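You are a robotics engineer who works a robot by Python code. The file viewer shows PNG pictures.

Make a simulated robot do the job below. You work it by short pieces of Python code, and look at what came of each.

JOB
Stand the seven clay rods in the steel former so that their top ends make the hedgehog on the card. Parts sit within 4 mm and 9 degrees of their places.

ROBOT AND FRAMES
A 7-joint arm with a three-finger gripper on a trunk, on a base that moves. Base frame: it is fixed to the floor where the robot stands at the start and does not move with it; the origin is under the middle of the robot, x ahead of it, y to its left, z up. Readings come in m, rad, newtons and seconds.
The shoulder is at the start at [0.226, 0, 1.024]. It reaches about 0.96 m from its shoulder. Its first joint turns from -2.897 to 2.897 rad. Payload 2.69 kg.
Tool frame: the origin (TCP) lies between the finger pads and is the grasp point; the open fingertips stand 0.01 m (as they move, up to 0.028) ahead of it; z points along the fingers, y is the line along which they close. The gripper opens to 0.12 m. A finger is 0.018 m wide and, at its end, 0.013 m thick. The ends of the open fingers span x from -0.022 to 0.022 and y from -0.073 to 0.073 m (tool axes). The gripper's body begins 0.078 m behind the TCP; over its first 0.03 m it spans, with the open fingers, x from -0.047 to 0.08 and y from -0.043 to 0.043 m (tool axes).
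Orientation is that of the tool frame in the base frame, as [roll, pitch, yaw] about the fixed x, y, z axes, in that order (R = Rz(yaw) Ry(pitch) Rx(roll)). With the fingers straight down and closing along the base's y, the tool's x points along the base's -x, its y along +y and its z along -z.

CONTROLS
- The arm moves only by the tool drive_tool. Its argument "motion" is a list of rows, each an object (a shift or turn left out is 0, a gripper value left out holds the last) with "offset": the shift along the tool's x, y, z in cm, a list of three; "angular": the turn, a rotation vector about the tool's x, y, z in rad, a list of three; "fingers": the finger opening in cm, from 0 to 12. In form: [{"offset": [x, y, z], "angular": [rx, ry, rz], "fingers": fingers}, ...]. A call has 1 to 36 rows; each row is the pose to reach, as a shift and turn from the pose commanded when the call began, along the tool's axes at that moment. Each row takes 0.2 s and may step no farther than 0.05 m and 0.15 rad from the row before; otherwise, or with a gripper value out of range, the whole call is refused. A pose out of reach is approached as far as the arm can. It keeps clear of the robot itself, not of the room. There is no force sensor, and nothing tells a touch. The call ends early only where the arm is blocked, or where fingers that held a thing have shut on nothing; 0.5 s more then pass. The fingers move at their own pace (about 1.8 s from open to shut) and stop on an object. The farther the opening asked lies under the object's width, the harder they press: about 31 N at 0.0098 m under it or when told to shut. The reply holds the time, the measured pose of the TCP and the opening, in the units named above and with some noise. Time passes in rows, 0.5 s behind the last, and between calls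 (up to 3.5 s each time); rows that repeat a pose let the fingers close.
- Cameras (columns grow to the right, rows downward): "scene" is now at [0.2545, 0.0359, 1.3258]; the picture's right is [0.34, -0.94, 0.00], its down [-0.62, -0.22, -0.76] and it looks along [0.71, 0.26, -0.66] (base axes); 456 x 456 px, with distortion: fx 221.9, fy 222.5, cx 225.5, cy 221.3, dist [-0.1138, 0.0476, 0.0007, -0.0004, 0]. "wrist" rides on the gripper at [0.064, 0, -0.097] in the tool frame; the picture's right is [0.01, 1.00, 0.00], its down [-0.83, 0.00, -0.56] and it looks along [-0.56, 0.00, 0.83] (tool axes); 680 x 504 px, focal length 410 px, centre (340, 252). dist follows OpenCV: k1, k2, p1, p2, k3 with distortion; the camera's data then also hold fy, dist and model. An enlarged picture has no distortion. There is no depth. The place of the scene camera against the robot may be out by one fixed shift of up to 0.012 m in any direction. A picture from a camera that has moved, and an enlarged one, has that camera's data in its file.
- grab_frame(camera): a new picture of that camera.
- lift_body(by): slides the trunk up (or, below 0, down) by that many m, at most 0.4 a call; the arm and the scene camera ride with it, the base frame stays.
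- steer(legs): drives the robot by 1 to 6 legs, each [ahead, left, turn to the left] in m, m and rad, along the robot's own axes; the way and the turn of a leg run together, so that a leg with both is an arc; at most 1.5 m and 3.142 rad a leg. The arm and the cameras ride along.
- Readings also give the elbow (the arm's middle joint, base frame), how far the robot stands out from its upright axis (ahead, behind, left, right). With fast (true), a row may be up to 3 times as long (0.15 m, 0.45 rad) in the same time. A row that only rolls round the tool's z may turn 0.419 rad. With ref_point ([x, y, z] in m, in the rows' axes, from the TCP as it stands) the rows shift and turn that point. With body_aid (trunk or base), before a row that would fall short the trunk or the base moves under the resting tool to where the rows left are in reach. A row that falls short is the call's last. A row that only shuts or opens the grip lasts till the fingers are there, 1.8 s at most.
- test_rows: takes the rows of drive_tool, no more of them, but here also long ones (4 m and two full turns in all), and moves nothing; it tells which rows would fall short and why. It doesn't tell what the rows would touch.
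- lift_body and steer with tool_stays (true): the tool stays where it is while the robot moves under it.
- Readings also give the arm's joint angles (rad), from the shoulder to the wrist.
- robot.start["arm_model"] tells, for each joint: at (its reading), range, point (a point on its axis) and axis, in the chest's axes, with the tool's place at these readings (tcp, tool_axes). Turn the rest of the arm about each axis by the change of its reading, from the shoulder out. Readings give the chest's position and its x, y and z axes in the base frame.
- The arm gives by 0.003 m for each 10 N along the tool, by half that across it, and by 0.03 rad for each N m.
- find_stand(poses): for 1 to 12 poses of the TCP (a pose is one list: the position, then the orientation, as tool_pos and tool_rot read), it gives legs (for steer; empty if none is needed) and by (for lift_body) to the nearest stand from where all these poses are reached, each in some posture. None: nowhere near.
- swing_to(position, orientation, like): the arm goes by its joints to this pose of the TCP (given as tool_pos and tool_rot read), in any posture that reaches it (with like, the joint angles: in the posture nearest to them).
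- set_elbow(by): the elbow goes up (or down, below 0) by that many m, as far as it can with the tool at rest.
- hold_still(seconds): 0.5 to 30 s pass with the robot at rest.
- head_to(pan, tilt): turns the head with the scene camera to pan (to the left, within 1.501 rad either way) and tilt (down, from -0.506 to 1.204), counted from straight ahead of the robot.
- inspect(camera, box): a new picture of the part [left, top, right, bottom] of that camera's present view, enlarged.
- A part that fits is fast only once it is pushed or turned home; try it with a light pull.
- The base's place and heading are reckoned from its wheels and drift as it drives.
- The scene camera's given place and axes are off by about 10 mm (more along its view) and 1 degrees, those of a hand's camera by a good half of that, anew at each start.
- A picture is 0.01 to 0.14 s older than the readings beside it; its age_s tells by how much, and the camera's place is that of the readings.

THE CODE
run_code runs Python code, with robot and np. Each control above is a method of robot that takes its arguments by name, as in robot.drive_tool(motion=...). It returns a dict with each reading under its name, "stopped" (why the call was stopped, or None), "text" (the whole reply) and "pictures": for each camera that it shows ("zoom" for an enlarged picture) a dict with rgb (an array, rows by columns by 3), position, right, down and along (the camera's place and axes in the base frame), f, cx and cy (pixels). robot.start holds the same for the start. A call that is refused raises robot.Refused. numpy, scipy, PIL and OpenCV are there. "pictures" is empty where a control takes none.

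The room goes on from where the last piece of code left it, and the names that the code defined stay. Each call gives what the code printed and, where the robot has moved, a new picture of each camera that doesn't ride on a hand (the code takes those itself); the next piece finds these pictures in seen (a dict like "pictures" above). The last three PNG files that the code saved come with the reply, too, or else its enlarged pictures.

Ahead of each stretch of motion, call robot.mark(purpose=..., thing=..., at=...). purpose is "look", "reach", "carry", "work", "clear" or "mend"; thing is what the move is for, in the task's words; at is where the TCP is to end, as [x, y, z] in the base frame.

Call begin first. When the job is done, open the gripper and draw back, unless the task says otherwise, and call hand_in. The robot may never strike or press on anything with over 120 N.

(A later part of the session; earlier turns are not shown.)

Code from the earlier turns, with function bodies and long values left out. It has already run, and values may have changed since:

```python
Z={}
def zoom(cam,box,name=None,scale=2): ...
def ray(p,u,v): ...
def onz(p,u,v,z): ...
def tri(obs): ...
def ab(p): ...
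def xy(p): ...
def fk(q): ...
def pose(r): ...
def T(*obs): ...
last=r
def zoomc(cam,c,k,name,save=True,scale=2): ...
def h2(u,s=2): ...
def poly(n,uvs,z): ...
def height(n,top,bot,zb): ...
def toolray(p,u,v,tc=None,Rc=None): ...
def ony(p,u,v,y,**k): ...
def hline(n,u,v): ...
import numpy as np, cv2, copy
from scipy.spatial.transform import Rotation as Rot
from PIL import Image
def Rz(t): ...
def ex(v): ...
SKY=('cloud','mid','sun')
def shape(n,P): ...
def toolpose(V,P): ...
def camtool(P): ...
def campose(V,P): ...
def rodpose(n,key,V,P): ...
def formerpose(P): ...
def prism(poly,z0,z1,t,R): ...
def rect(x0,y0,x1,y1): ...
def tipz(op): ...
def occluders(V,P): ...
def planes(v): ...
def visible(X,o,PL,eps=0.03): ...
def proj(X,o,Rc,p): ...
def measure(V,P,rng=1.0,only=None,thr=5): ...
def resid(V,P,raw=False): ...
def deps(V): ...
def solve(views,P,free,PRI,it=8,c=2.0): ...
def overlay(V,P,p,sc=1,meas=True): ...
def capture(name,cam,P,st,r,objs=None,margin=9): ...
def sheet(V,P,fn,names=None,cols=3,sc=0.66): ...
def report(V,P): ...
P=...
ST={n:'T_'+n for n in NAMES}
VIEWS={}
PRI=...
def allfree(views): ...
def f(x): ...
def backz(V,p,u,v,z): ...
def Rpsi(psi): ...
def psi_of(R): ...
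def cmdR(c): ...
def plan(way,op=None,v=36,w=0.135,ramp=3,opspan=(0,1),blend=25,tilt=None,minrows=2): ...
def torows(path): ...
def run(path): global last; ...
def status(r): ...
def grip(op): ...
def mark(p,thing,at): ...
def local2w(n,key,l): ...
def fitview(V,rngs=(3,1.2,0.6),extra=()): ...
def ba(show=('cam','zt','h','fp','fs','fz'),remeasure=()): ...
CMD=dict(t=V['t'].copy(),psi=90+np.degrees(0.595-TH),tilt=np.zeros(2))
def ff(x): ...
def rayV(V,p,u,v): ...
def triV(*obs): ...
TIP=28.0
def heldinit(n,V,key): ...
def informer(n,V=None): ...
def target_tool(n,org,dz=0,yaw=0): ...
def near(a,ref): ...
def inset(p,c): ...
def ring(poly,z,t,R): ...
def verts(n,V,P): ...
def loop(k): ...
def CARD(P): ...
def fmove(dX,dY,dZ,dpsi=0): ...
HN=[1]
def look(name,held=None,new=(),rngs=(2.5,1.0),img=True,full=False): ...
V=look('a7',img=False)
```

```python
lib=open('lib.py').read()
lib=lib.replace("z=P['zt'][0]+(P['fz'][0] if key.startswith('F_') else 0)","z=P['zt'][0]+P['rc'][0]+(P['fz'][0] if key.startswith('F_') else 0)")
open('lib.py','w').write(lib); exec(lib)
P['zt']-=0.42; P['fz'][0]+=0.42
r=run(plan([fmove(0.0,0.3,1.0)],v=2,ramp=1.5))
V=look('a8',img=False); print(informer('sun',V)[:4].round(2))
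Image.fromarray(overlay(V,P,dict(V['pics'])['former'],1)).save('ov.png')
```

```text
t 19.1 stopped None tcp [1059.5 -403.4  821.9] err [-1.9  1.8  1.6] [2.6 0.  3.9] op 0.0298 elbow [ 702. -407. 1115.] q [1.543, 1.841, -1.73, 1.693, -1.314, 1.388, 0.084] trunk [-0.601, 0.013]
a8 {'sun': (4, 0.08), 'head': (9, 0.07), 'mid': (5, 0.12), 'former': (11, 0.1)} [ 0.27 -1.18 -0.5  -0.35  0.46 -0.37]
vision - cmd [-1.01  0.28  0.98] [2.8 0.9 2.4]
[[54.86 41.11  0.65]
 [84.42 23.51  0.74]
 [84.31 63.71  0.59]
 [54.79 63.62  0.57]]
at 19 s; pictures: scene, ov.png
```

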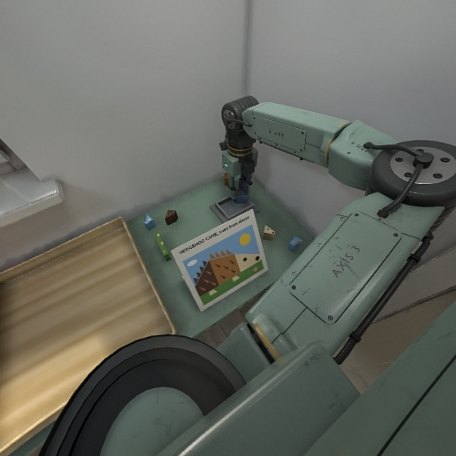

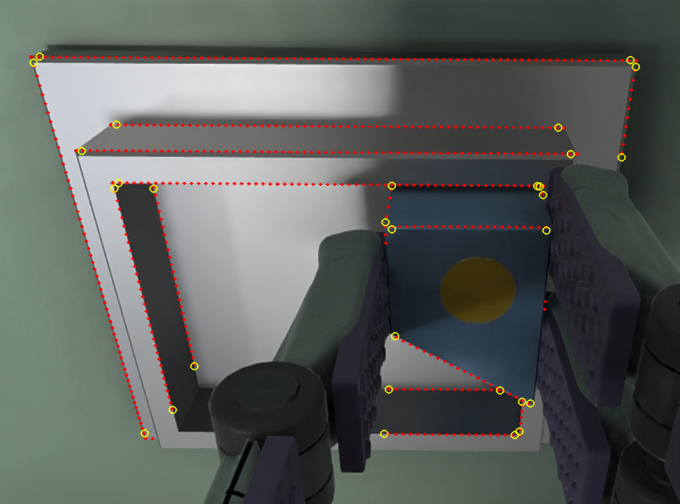

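```python
r=run(plan([fmove(0.1,1.4,0.2)],v=2,ramp=1.5))
V=look('a9',img=False); print(informer('sun',V)[:4].round(2))
Image.fromarray(overlay(V,P,dict(V['pics'])['former'],1)).save('ov.png')
```

```text
t 19.8 stopped None tcp [1061.2 -404.3  821.5] err [-1.6  0.9  1. ] [2.6 4.  3.9] op 0.0298 elbow [ 703. -403. 1112.] q [1.536, 1.841, -1.73, 1.688, -1.312, 1.391, 0.084] trunk [-0.601, 0.013]
a9 {'sun': (3, 0.08), 'head': (9, 0.08), 'mid': (5, 0.09), 'former': (11, 0.1)} [ 0.53 -0.91 -0.72 -0.39 -0.97  0.64]
vision - cmd [-1.45  0.13  0.71] [1.8 3.7 1.7]
[[55.16 41.92  0.59]
 [84.71 24.3   0.76]
 [84.62 64.5   0.49]
 [55.11 64.44  0.44]]
at 20 s; pictures: scene, ov.png
```

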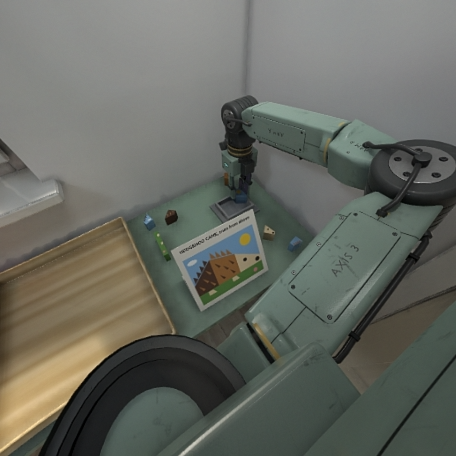

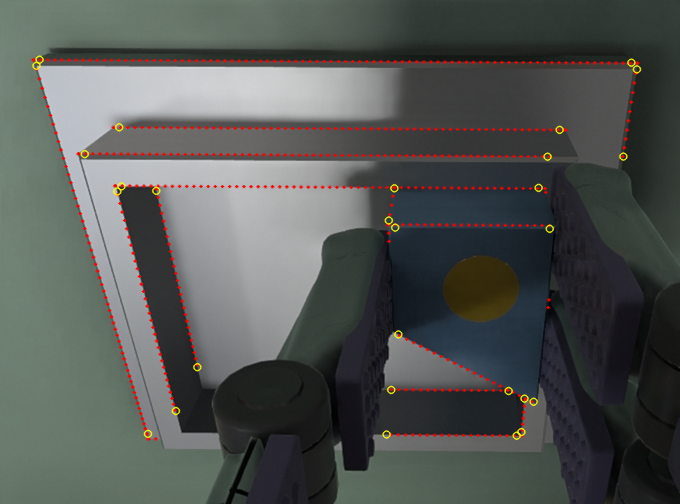

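```python
def placedinit(n,V,key):
    t0,R0=rodpose(n,V['st'][n],V,P); c=t0+R0@np.r_[shape(n,P).mean(0),0]
    P[key]=np.array([c[0],c[1],np.degrees(np.arctan2(R0[1,0],R0[0,0]))]); PRI[key]=(P[key].copy(),np.array([2,2,4.])); ST[n]=key
mark('clear','sky rod with the sun',CMD['t']+[0,0,35])
placedinit('sun',V,'F_sun')
r=grip(39)
V=look('a10',new=['F_sun'],full=True); print(informer('sun',V)[:4].round(2)); print(P['fs'],P['fz'],P['h'],P['S_cloud'],P['T_cloud'])
def diag(n,vi,shift):
    s=shape(n,P); i,j=(0,1) if n in SKY else (2,3); u=s[j]-s[i]; L=np.linalg.norm(u); u/=L; nn=np.array([u[1],-u[0]]); d=(s[i]-s[vi])@nn
    print('width',d,'face',L,'vertex at',(s[vi]-s[i])@u)
    return s[vi]+nn*d/2+u*shift,np.degrees(np.arctan2(nn[1],nn[0])),d
gl,ga,gw=diag('cloud',3,-3.0)
G=local2w('cloud','T_cloud',gl); ps=P['T_cloud'][2]+ga; print(G,ps)
```

```text
t 20.8 stopped None tcp [1063.3 -405.4  820.9] err [ 0.5 -0.1  0.4] [-3.6 -1.   3.9] op 0.0392 elbow [ 703. -403. 1112.] q [1.536, 1.843, -1.73, 1.693, -1.319, 1.384, 0.089] trunk [-0.601, 0.013]
cam [ 0.5  -4.82  4.28  5.82 10.79  7.03] [0.52 0.73 1.45 0.44 0.43 4.79]
zt [758.92] [1.47]
fp [1042.99 -377.49  -89.88] [0.4  0.36 0.27]
F_sun [1059.72 -404.99  -90.01] [0.53 0.45 0.33]
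a10 {'sun': (6, 0.05), 'head': (9, 0.06), 'mid': (5, 0.26), 'former': (12, 0.1)} [-0.76  0.84  0.41 -0.09 -0.41 -0.86]
vision - cmd [-0.01  1.04  1.13] [-2.9 -2.2  1.9]
[[55.01 42.16  0.42]
 [84.44 24.42  0.42]
 [84.53 64.55  0.42]
 [55.06 64.61  0.42]]
[84.4475 64.528   6.0653] [ 8.0613 18.0112] [35.2616] [24.4649 33.754  13.3728] [1130.4614 -126.1614  105.4181]
width 25.933789848985366 face 31.842210051528856 vertex at 21.60484524674731
[1132.2173 -132.1478  794.6052] 55.215035900340006
at 21 s; pictures: scene, ov.png
```

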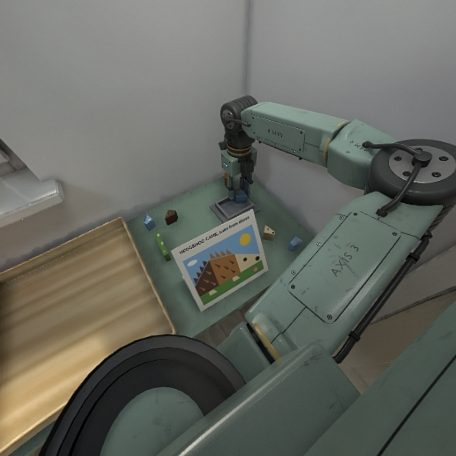

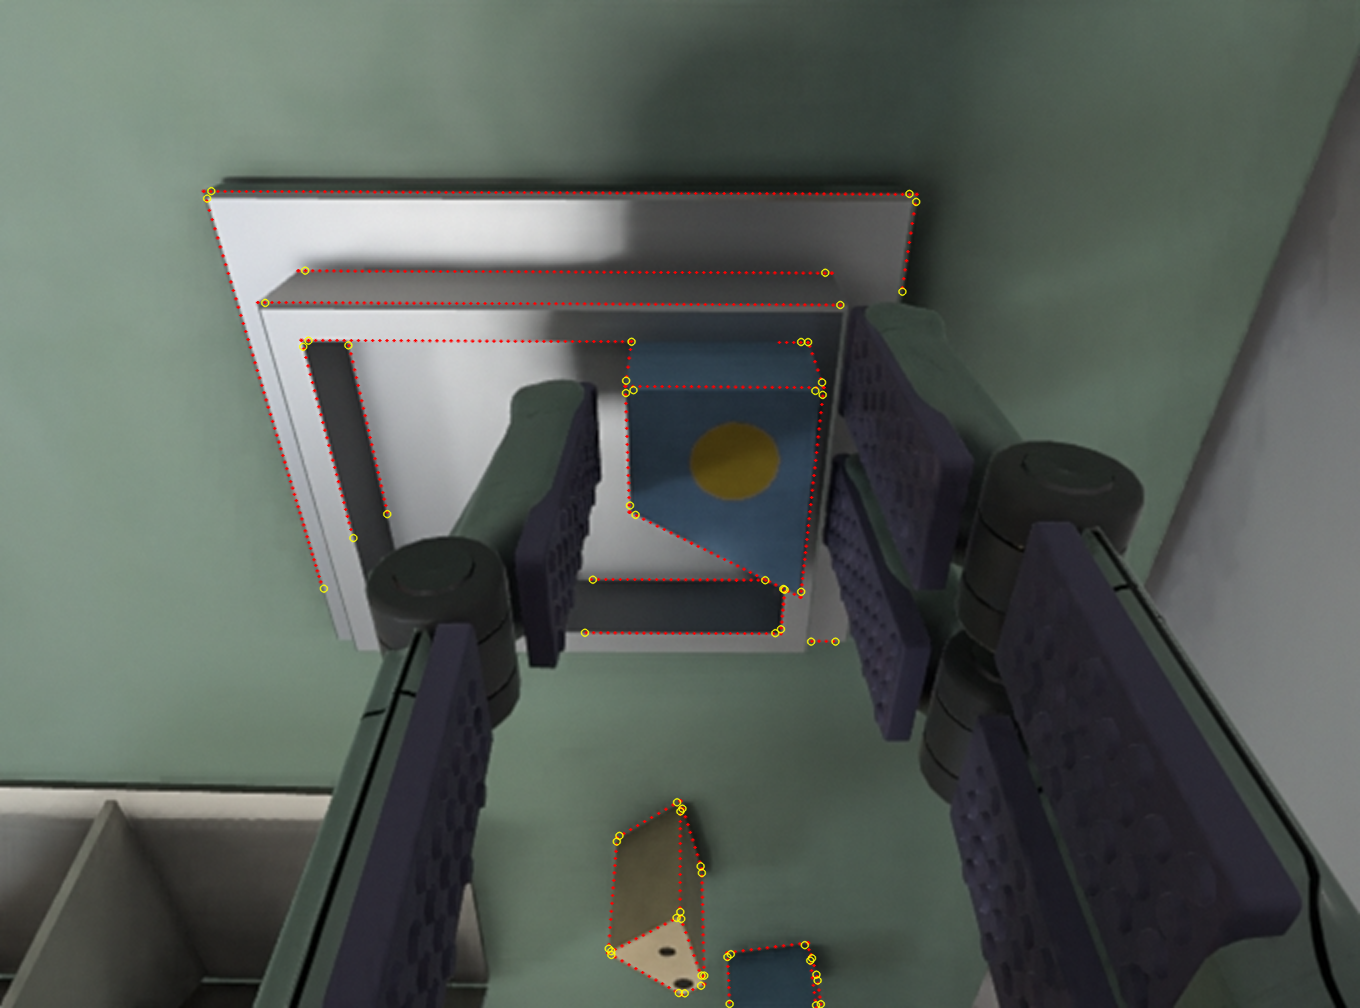

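```python
gz=G[2]+TIP-11
mark('reach','sky rod with the cloud',[G[0],G[1],gz])
c=CMD['t']
path=plan([(c[0],c[1],c[2]+50,CMD['psi']),(G[0],G[1],gz+62,ps),(G[0],G[1],gz+22,ps)],v=30,blend=22,op=42,opspan=(0.3,1)); print(len(path))
r=run(path)
V=look('b0',full=True); t,R=toolpose(V,P); print(((verts('cloud',V,P)[4:8]-t)@R).round(2)); print(P['S_cloud'],P['T_cloud'])
```

```text
24
t 25.9 stopped None tcp [1130.8 -130.9  833.8] err [-1.4  1.3  0.2] [ 4.1 -0.4  2.8] op 0.0421 elbow [ 850. -362. 1078.] q [1.105, 1.724, -1.56, 1.906, -1.419, 1.527, -1.752] trunk [-0.601, 0.013]
cam [ 1.18 -5.47  4.19  5.76 10.75  2.75] [0.34 0.34 1.45 0.41 0.41 2.4 ]
zt [758.79] [1.46]
fp [1043.47 -377.17  -89.63] [0.27 0.21 0.14]
b0 {'cloud': (8, 0.12), 'dark': (7, 0.07), 'body': (4, 0.05), 'grass': (5, 0.09), 'former': (2, 0.14)} [-0.29 -0.23 -0.09  0.02 -0.02 -0.38]
vision - cmd [-1.79  0.87  0.44] [3.4 0.2 0.3]
[[-19.61  13.8   39.53]
 [ 12.14  13.82  39.59]
 [ 20.74   3.41  39.58]
 [  1.84 -12.19  39.5 ]]
[24.5025 33.6995 13.4988] [1130.0036 -125.1253  105.6947]
at 26 s; pictures: scene, ov.png
```

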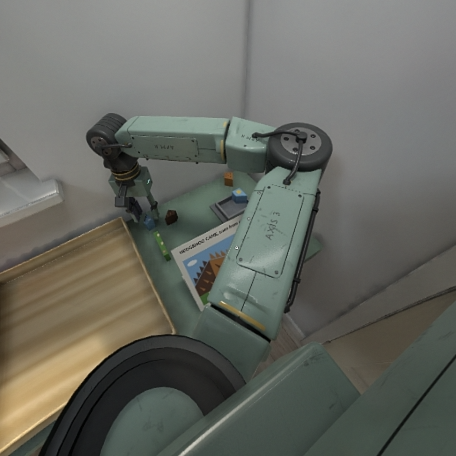

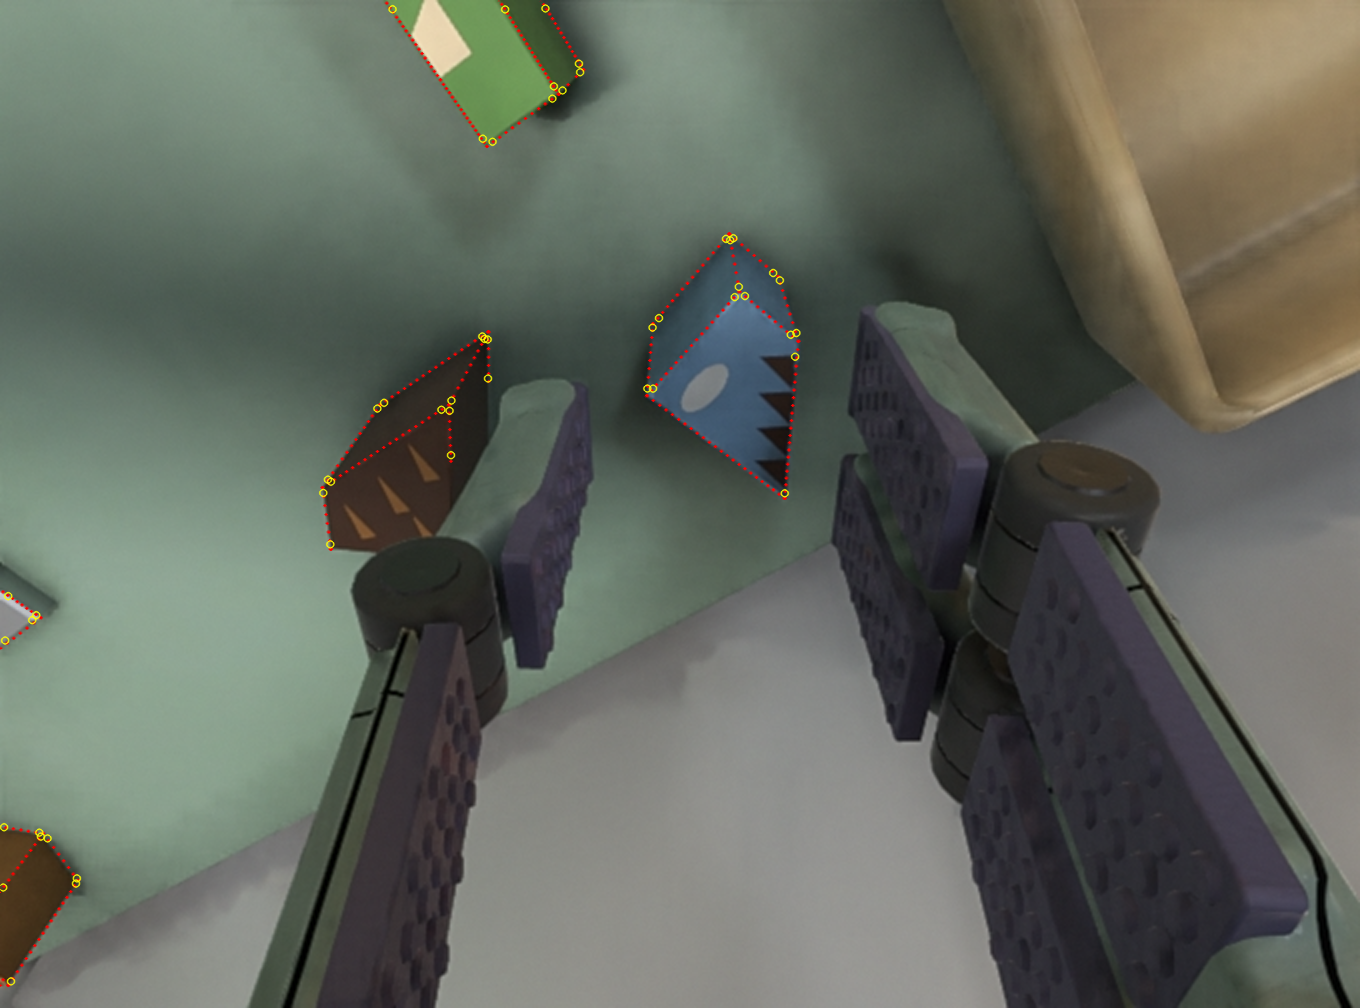

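```python
print(((verts('dark',V,P)[4:8]-t)@R).round(1))
p=zoomc('wrist',(50,465),6,'b0_corner')
def tmove(dx,dy,dz_up,dpsi=0): return (*(CMD['t']+Rpsi(CMD['psi'])@np.array([dx,dy,-dz_up])),CMD['psi']+dpsi)
r=run(plan([tmove(-1.0,0.6,-22)],v=12,ramp=2))
V=look('b1',img=False); t,R=toolpose(V,P); print(((verts('cloud',V,P)[4:8]-t)@R).round(2))
heldinit('cloud',V,'H_cloud0'); print(P['H_cloud0'].round(2))
r=grip(22)
V=look('b2',held='cloud')
```

```text
[[-32.2 -76.   39.3]
 [-35.  -51.7  39.3]
 [ -0.1 -47.5  39.4]
 [-17.7 -74.3  39.3]]
t 27.1 stopped None tcp [1132.1 -132.8  811.5] err [-1.3 -0.5 -0.1] [ 4.1 -0.4  0.8] op 0.0421 elbow [ 853. -359. 1067.] q [1.101, 1.696, -1.6, 1.906, -1.459, 1.499, -1.751] trunk [-0.601, 0.013]
b1 {'cloud': (9, 0.12), 'dark': (7, 0.08), 'body': (2, 0.05), 'grass': (5, 0.08)} [ 0.15  0.25  0.31 -0.7  -0.21  0.34]
vision - cmd [-1.26  0.19 -0.3 ] [ 3.7 -1.1 -0.5]
[[-17.72  13.51  16.82]
 [ 14.04  13.5   16.86]
 [ 22.62   3.09  16.83]
 [  3.72 -12.5   16.75]]
[ -5.67   4.4  -16.82 140.51  -0.21  -0.07]
t 27.9 stopped None tcp [1132.1 -132.8  811.5] err [-1.3 -0.5 -0.1] [ 4.1 -0.4  0.8] op 0.0262 elbow [ 853. -359. 1067.] q [1.101, 1.696, -1.6, 1.906, -1.459, 1.499, -1.751] trunk [-0.601, 0.013]
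H_cloud3 [ -6.13   3.78 -16.58 140.12  -0.35  -0.92] [0.22 0.07 0.41 0.2  0.16 0.28]
b2 {'cloud': (8, 0.11), 'dark': (8, 0.07), 'body': (2, 0.03), 'grass': (5, 0.07)} [ 0.16  0.3   0.41 -0.38 -0.17  0.28]
vision - cmd [-1.26  0.25 -0.24] [ 4.  -1.1 -0.6]
at 28 s; pictures: scene, b0_corner.png, ov.png
```

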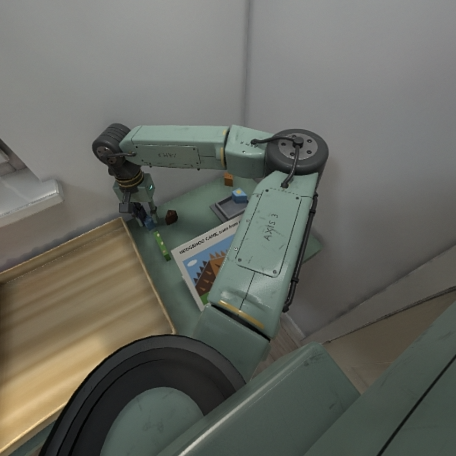

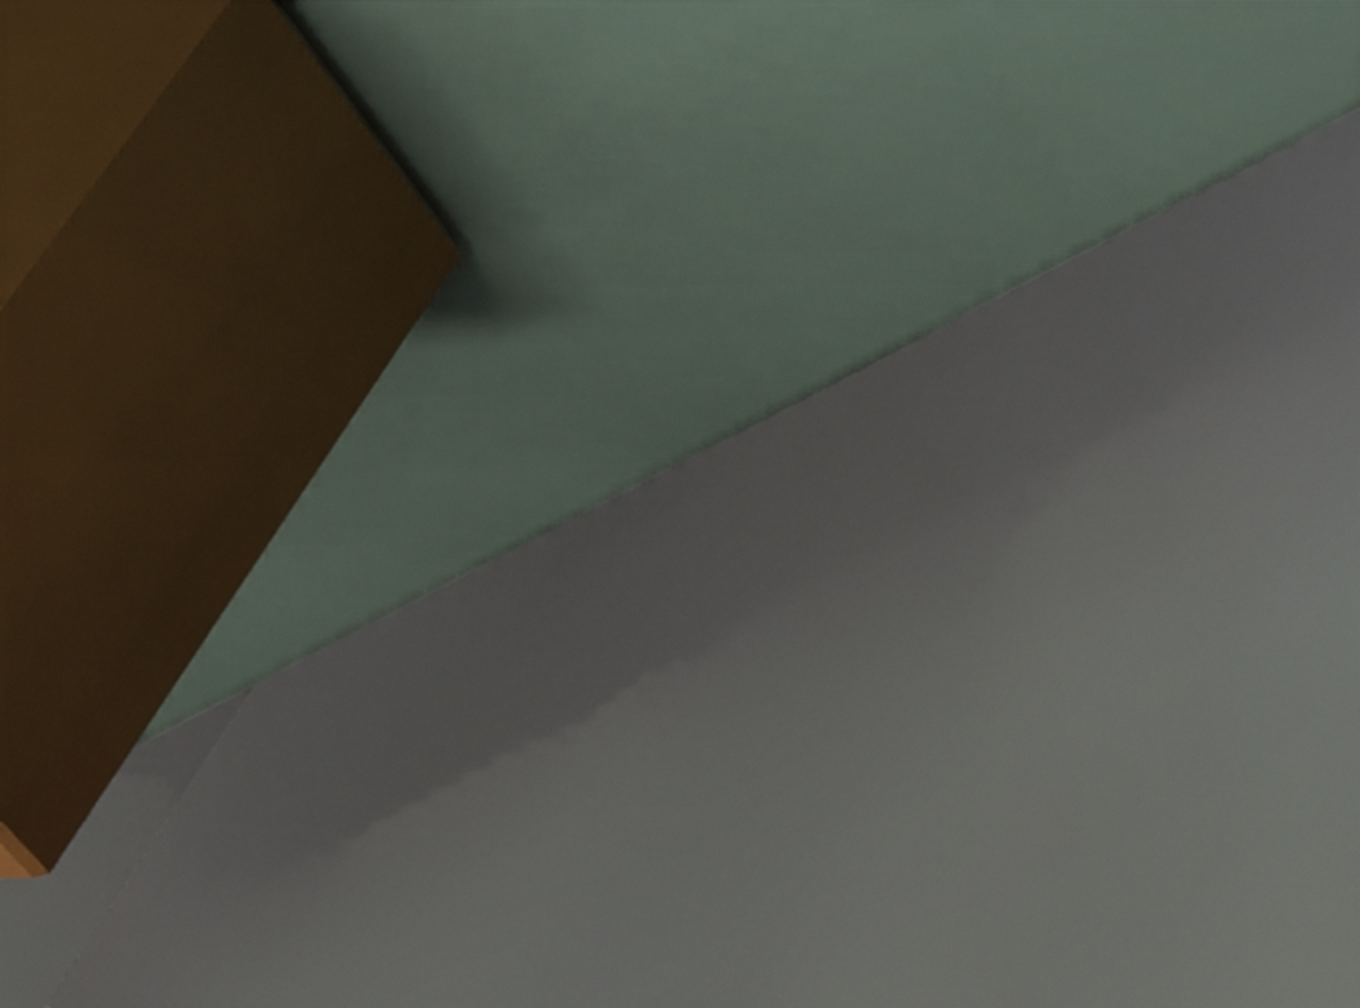

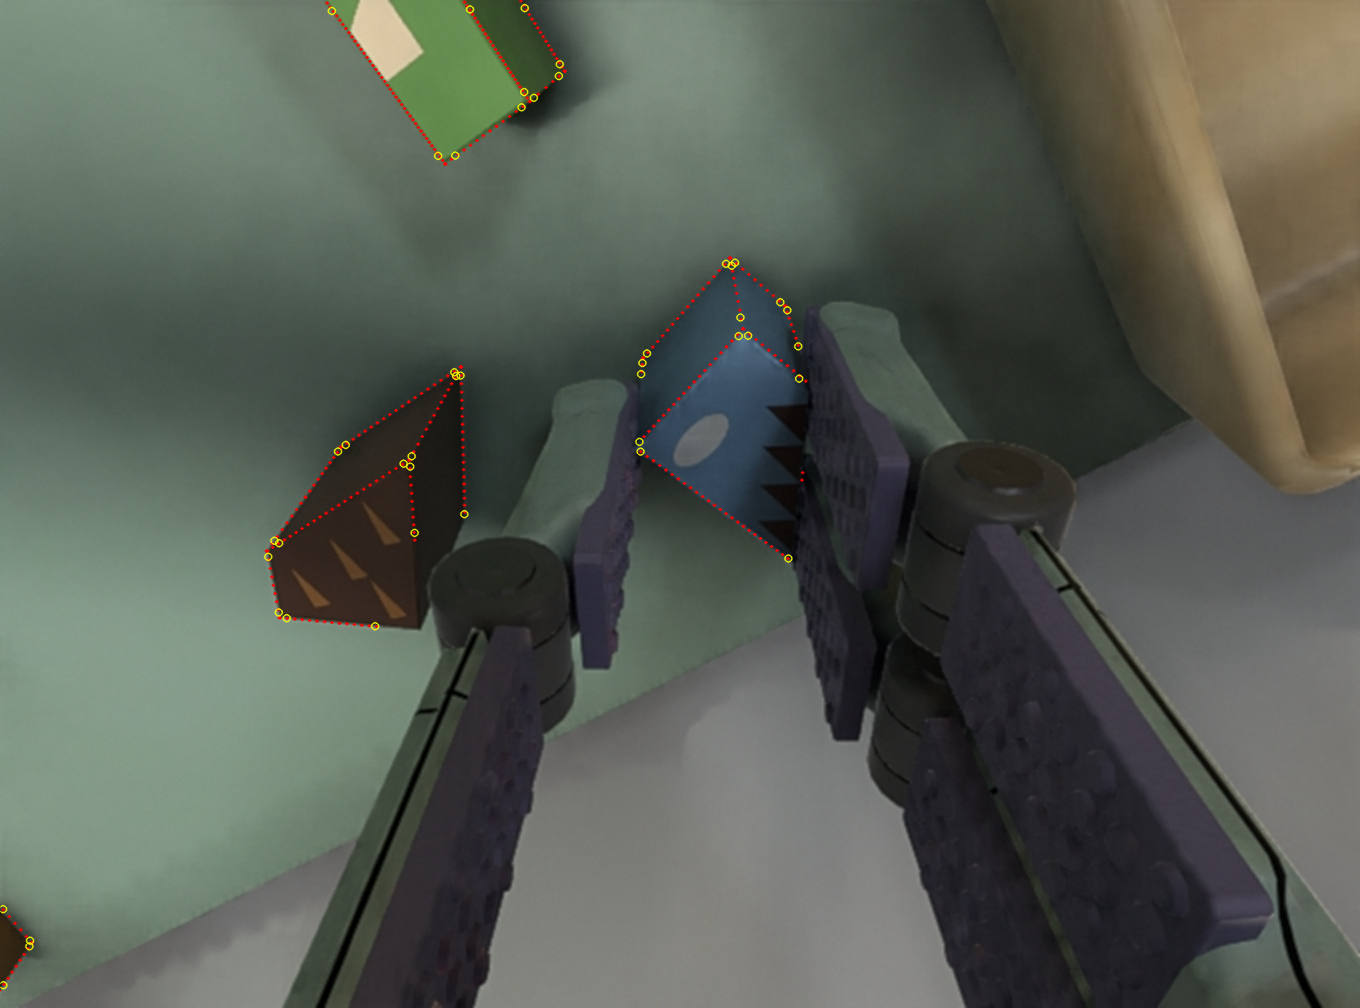

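```python
Wf,Hf=P['fs'][:2]
t,R=target_tool('cloud',[1.8,Hf-1.8],dz=24); ps=near(psi_of(R),-140); print(t,ps)
mark('carry','sky rod with the cloud',t-[0,0,24])
c=CMD['t']
path=plan([(c[0],c[1],c[2]+62,CMD['psi']),(t[0],t[1],t[2]+34,ps),(*t,ps)],v=30,w=0.14,blend=20,ramp=2.5); print(len(path))
r=run(path)
V=look('b3',held='cloud',full=True); print(informer('cloud',V)[:8].round(2),P['fs'])
# wall corner
def hl(vn,pn,u,v):
    o,d=rayV(VIEWS[vn],Z[pn],u/2,v/2); return o[:2],d[:2]/np.linalg.norm(d[:2])
(o1,d1),(o2,d2)=hl('b0','b0_corner',180,795),hl('s0','s2_former',598,100)
s_=np.linalg.solve(np.c_[d1,-d2],o2-o1); print('wall corner',o1+s_[0]*d1,d1,d2)
```

```text
[1060.8246 -341.4433  842.629 ] -139.75609731117393
29
t 34.1 stopped None tcp [1059.2 -340.9  843.1] err [-1.6  0.5  0.5] [0.4 1.1 8.5] op 0.0262 elbow [ 705. -398. 1131.] q [1.534, 1.881, -1.665, 1.845, -1.293, 1.401, 1.119] trunk [-0.601, 0.013]
cam [ 0.98 -5.26  4.1   5.74 10.71  4.35] [0.24 0.23 0.89 0.34 0.36 1.7 ]
zt [758.84] [0.9]
fp [1043.3  -377.29  -89.72] [0.21 0.17 0.1 ]
H_cloud4 [ -5.43   3.88 -16.84 139.78  -0.2   -0.41] [0.32 0.2  0.91 0.22 0.14 0.27]
b3 {'sun': (4, 0.04), 'cloud': (8, 0.04), 'dark': (7, 0.03), 'head': (6, 0.17), 'grass': (7, 0.12), 'former': (13, 0.13)} [ 0.02  0.2   0.19 -0.41 -0.01 -1.46]
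vision - cmd [-1.52 -0.08  0.58] [-0.4  1.1  6.3]
[[ 0.78 26.98 24.37]
 [25.24 47.17 24.13]
 [25.21 60.79 24.09]
 [ 0.72 60.75 24.27]
 [ 1.04 27.08 59.66]
 [25.49 47.28 59.42]
 [25.47 60.9  59.37]
 [ 0.97 60.86 59.55]] [84.5448 64.6097  6.0786]
wall corner [1209.3496 -527.9514] [ 0.3016 -0.9534] [ 0.793  -0.6092]
at 34 s; pictures: scene, ov.png
```

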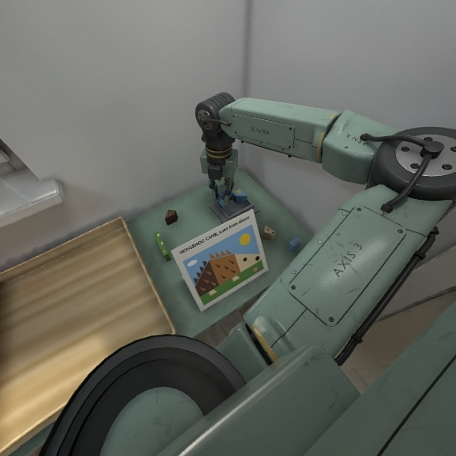

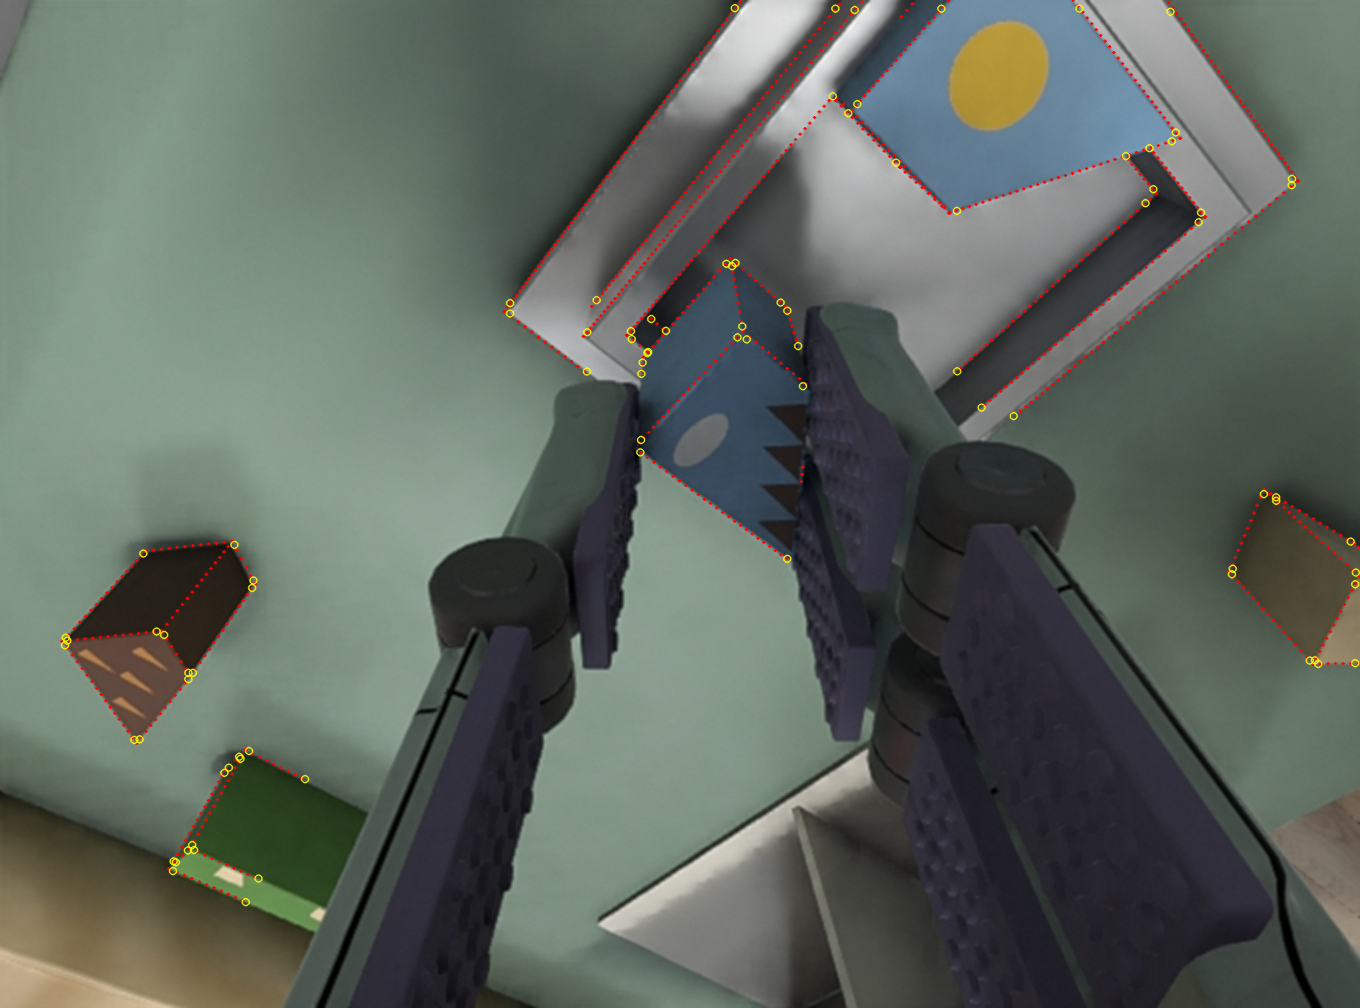

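```python
r=run(plan([fmove(1.2,1.5,-4),fmove(1.2,2.0,-11),fmove(-0.8,4.0,-21.0)],v=7,ramp=2,blend=3))
V=look('b4'); print(informer('cloud',V)[:8].round(2))
```

```text
t 35.4 stopped None tcp [1063.3 -340.2  821.8] err [-1.5  0.4  0.2] [-1.4  4.8  0.5] op 0.0262 elbow [ 713. -400. 1121.] q [1.511, 1.857, -1.703, 1.84, -1.325, 1.377, 1.138] trunk [-0.601, 0.013]
b4 {'sun': (7, 0.04), 'cloud': (6, 0.07), 'dark': (8, 0.17), 'head': (4, 0.2), 'grass': (7, 0.14), 'former': (9, 0.24)} [-0.71 -0.08  0.3  -0.54 -0.78 -1.38]
vision - cmd [-1.6   0.    0.91] [-1.2  4.7 -2.5]
[[-0.25 30.75  3.77]
 [24.38 50.73  3.48]
 [24.48 64.35  3.39]
 [-0.02 64.52  3.55]
 [-0.02 30.99 39.06]
 [24.61 50.96 38.76]
 [24.7  64.59 38.67]
 [ 0.21 64.76 38.83]]
at 35 s; pictures: scene, ov.png
```

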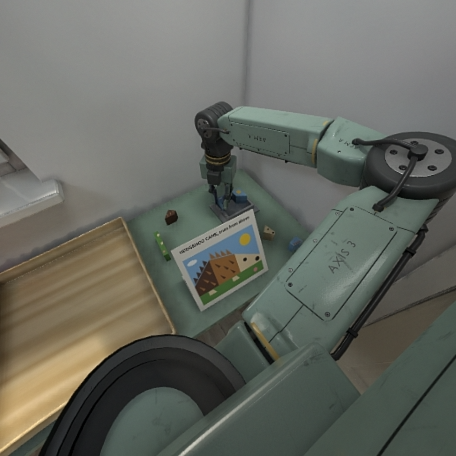

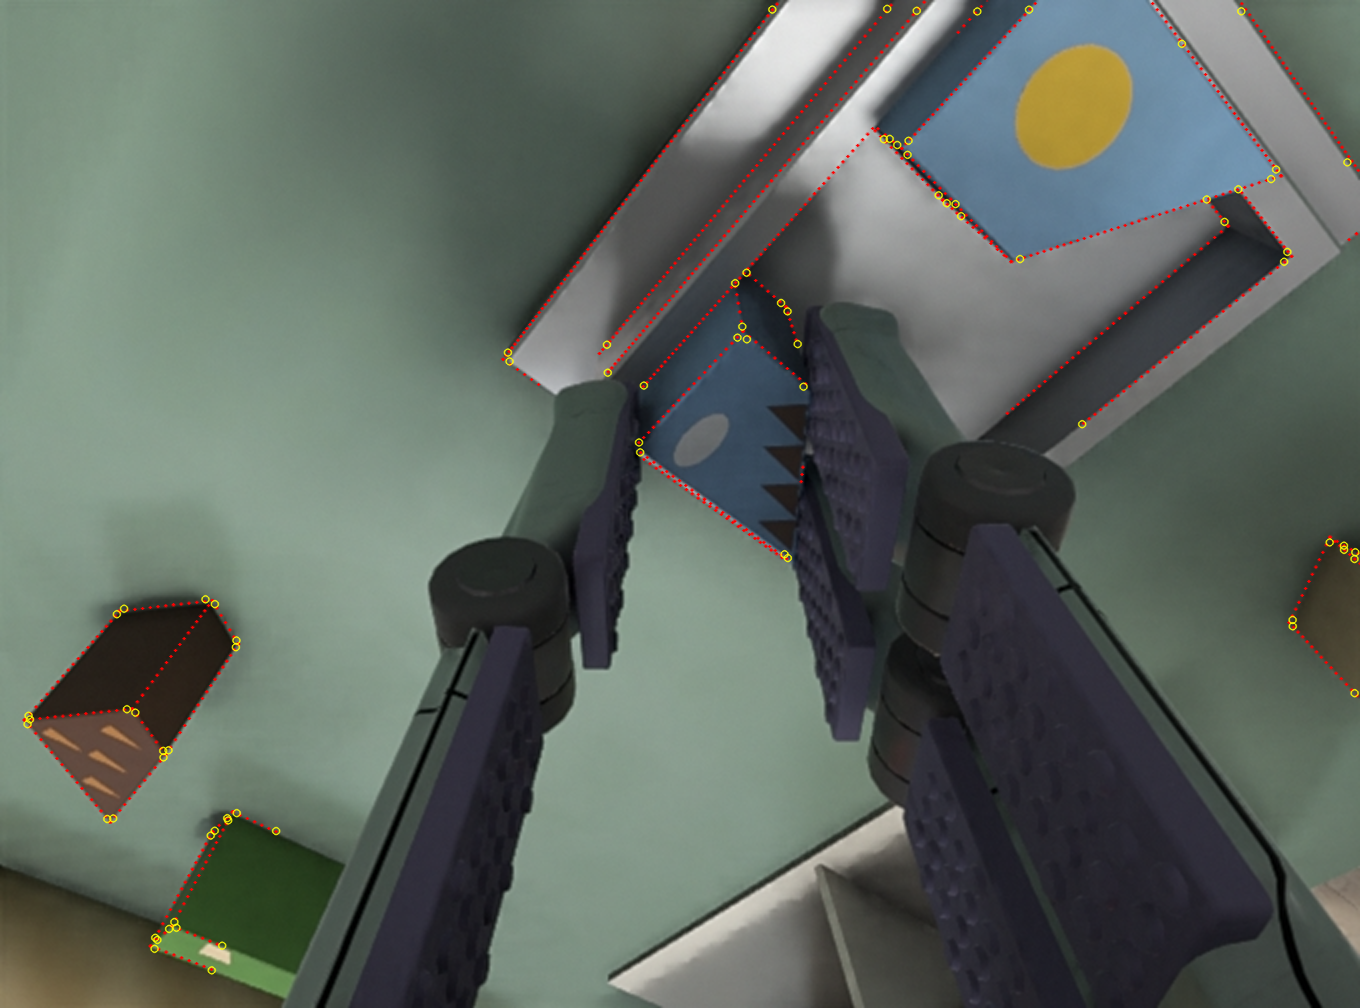

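```python
r=run(plan([fmove(0,0.1,-3.0,0.2)],v=3,ramp=1.5))
V=look('b5',img=False); B=informer('cloud',V)[:4]; print(B.round(2))
if B[:,2].mean()<1.4:
    mark('clear','sky rod with the cloud',CMD['t']+[0,0,35])
    placedinit('cloud',V,'F_cloud'); r=grip(35)
    V=look('b6',new=['F_cloud'],full=True); print(informer('cloud',V)[:4].round(2)); print(P['fs'],P['S_dark'],P['T_dark'])
```

```text
t 36.2 stopped None tcp [1064.1 -339.9  817.6] err [-0.8  0.7 -1. ] [-3.5  5.7 -0.9] op 0.0262 elbow [ 713. -398. 1118.] q [1.511, 1.854, -1.709, 1.84, -1.33, 1.374, 1.136] trunk [-0.601, 0.013]
b5 {'sun': (7, 0.06), 'cloud': (6, 0.04), 'dark': (7, 0.04), 'head': (2, 0.23), 'grass': (7, 0.14), 'former': (9, 0.12)} [-0.84 -0.78  0.64  0.86 -0.29 -2.62]
vision - cmd [-1.64  0.05  1.  ] [-2.2  5.  -3.8]
[[-0.2  30.79  0.86]
 [24.39 50.82  0.59]
 [24.45 64.44  0.49]
 [-0.04 64.56  0.63]]
t 37.0 stopped None tcp [1064.  -340.5  818.9] err [-0.9  0.1  0.3] [ 2.4 -1.3  0.1] op 0.0343 elbow [ 717. -400. 1115.] q [1.511, 1.852, -1.707, 1.838, -1.33, 1.37, 1.131] trunk [-0.601, 0.013]
cam [ 1.18 -5.08  4.06  5.85 10.65  4.13] [0.19 0.19 0.88 0.3  0.33 1.43]
zt [758.66] [0.89]
fp [1043.44 -377.38  -89.7 ] [0.18 0.15 0.08]
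F_cloud [1063.49 -347.27  -89.56] [0.16 0.14 0.18]
b6 {'sun': (7, 0.03), 'cloud': (8, 0.07), 'dark': (7, 0.04), 'head': (1, 0.22), 'grass': (3, 0.08), 'former': (10, 0.32)} [ 0.47  0.03  0.18 -0.22 -0.05  0.36]
vision - cmd [-0.06  0.56  0.72] [ 1.5 -0.9  1.1]
[[ 0.1  30.51  0.4 ]
 [24.56 50.82  0.4 ]
 [24.53 64.45  0.4 ]
 [ 0.02 64.4   0.4 ]]
[84.612  64.6741  6.0905] [24.5363 14.5784 35.1655] [1112.5028 -194.6022   48.4422]
at 37 s; pictures: scene, ov.png
```

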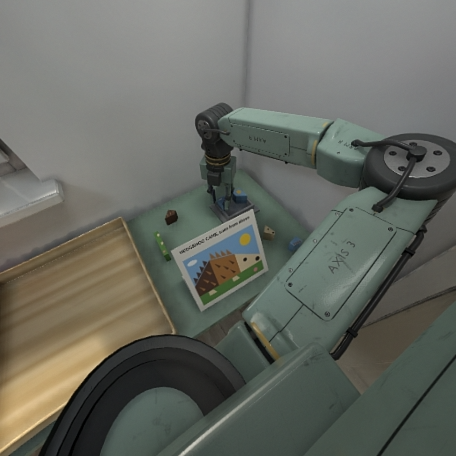

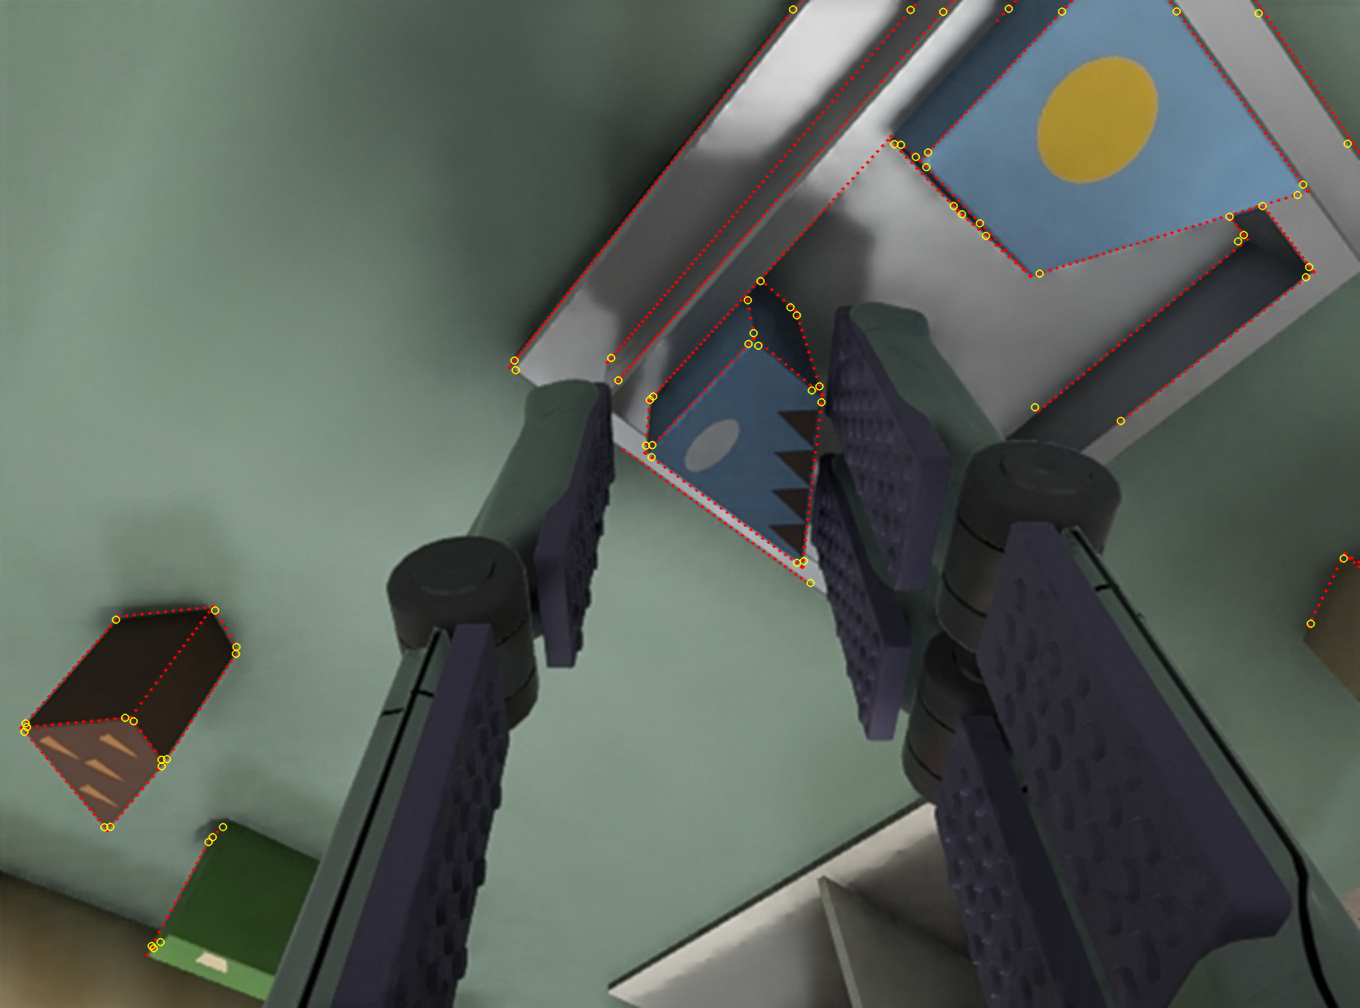

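```python
G=local2w('dark','T_dark',[P['S_dark'][0]/2,8.8]); gz=G[2]+TIP-11; ps=P['T_dark'][2]
mark('reach','dark brown rod',[G[0],G[1],gz])
c=CMD['t']
path=plan([(c[0],c[1],c[2]+44,CMD['psi']),(G[0]+1,G[1]-0.5,gz+56,ps),(G[0]+1,G[1]-0.5,gz+20,ps)],v=30,w=0.14,ramp=2.5,blend=18,op=40,opspan=(0.3,1)); print(len(path))
r=run(path)
V=look('c0',full=True); t,R=toolpose(V,P); print(((verts('dark',V,P)[4:8]-t)@R).round(2)); print(P['S_dark'],P['T_dark'])
```

```text
28
t 42.9 stopped None tcp [1116.3 -197.3  831.3] err [ 0.1  0.2 -0.1] [0.2 1.1 0.9] op 0.0395 elbow [ 808. -388. 1060.] q [1.243, 1.67, -1.529, 1.899, -1.461, 1.578, -1.773] trunk [-0.601, 0.013]
cam [ 1.14 -5.17  4.06  5.79 10.76  3.93] [0.19 0.19 0.88 0.29 0.32 1.42]
zt [758.65] [0.89]
fp [1043.43 -377.31  -89.69] [0.17 0.15 0.08]
c0 {'sun': (1, 0.02), 'cloud': (4, 0.07), 'dark': (7, 0.06), 'body': (1, 0.01), 'former': (7, 0.34)} [ 0.01 -0.6   0.04  0.49  0.18  0.93]
vision - cmd [ 0.09 -0.56  0.17] [2.4 2.2 1.1]
[[ -7.32 -12.19  37.16]
 [ -7.35  12.34  37.17]
 [ 27.81  12.38  37.28]
 [  7.25 -12.18  37.21]]
[24.5317 14.5728 35.1566] [1112.4698 -194.5438   48.4432]
at 43 s; pictures: scene, ov.png
```

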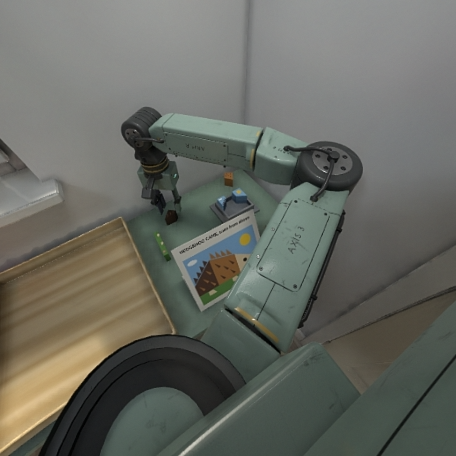

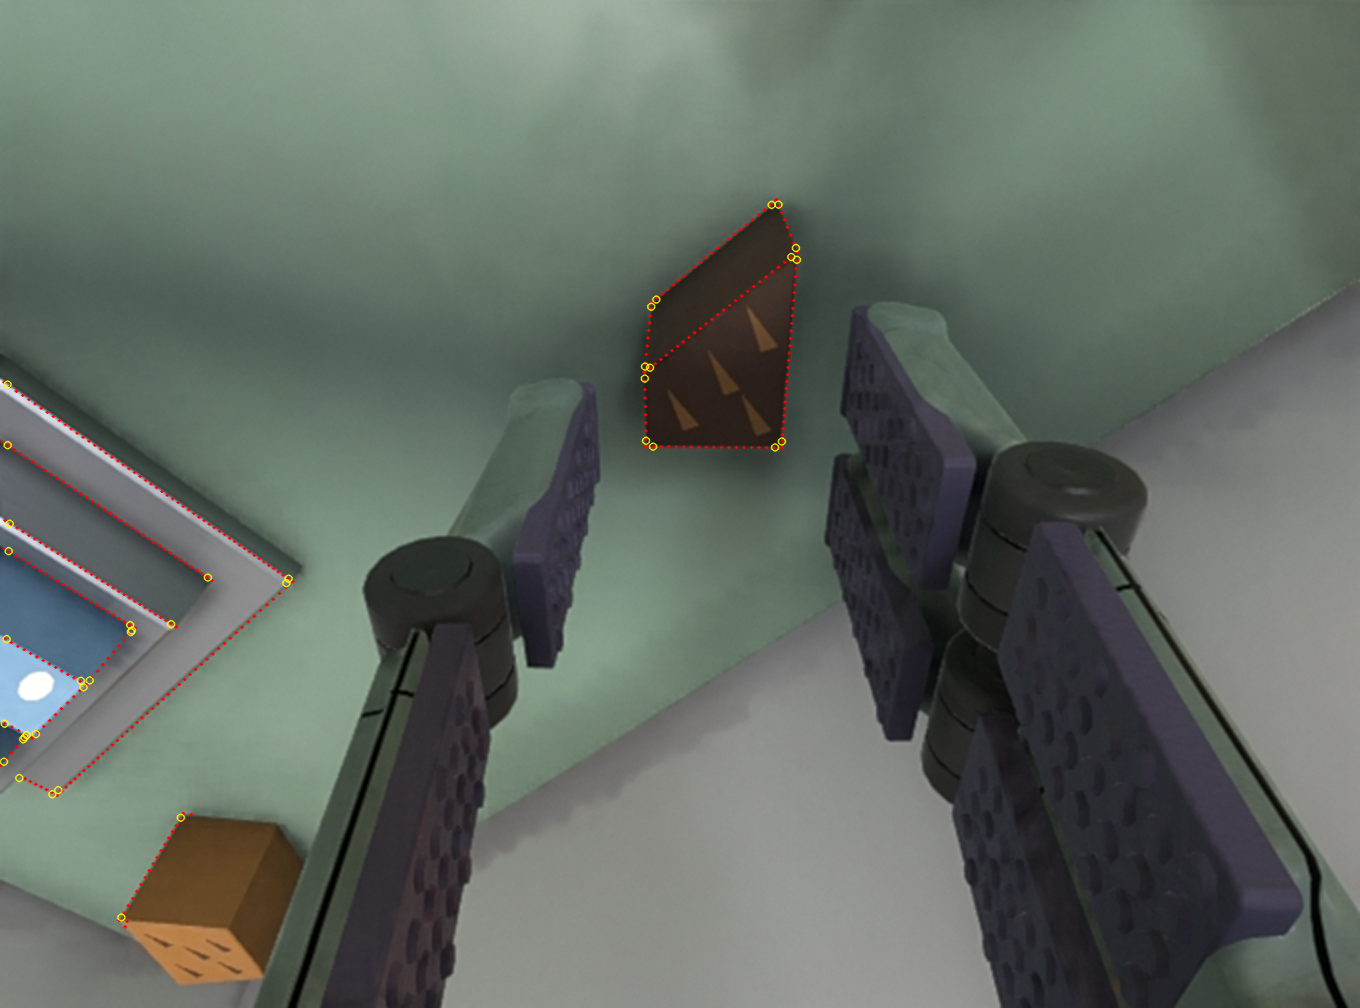

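```python
r=run(plan([tmove(1.4,0.1,-18.8)],v=12,ramp=2))
V=look('c1',img=False); t,R=toolpose(V,P); B=(verts('dark',V,P)[4:8]-t)@R; print(B.round(2))
if abs(B[:2,1].mean())<2 and -11<B[0,0]<-7.3:
    heldinit('dark',V,'H_dark0'); print(P['H_dark0'].round(2))
    r=grip(20.5)
    V=look('c2',held='dark')
```

```text
t 44.0 stopped None tcp [1114.5 -197.   812.7] err [-0.8 -0.4  0.1] [-0.4  0.4 -1.1] op 0.0395 elbow [ 806. -386. 1050.] q [1.246, 1.649, -1.56, 1.911, -1.491, 1.555, -1.766] trunk [-0.601, 0.013]
c1 {'cloud': (3, 0.06), 'dark': (7, 0.08), 'body': (1, 0.01), 'former': (5, 0.32)} [ 0.03 -0.16  0.24  0.45 -0.04  0.38]
vision - cmd [-0.84 -1.15  0.87] [ 1.5  0.9 -0.9]
[[ -8.96 -11.22  19.06]
 [ -8.94  13.31  19.08]
 [ 26.22  13.28  19.13]
 [  5.61 -11.23  19.09]]
[ -3.48   1.04 -19.09  90.05  -0.03  -0.1 ]
t 44.8 stopped None tcp [1114.8 -196.8  814. ] err [-0.4 -0.3  1.4] [-0.4  0.4 -1.1] op 0.0243 elbow [ 806. -386. 1055.] q [1.244, 1.649, -1.56, 1.909, -1.491, 1.555, -1.765] trunk [-0.601, 0.013]
H_dark5 [ -2.63   0.41 -20.09  89.7   -0.59   0.49] [0.19 0.1  0.31 0.23 0.19 0.29]
c2 {'cloud': (3, 0.08), 'dark': (5, 0.1), 'body': (6, 0.12), 'former': (5, 0.33)} [ 0.25 -0.13 -0.18  0.34 -0.12  0.44]
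vision - cmd [-0.27 -0.26  0.7 ] [ 1.3  1.  -0.8]
at 45 s; pictures: scene, ov.png
```

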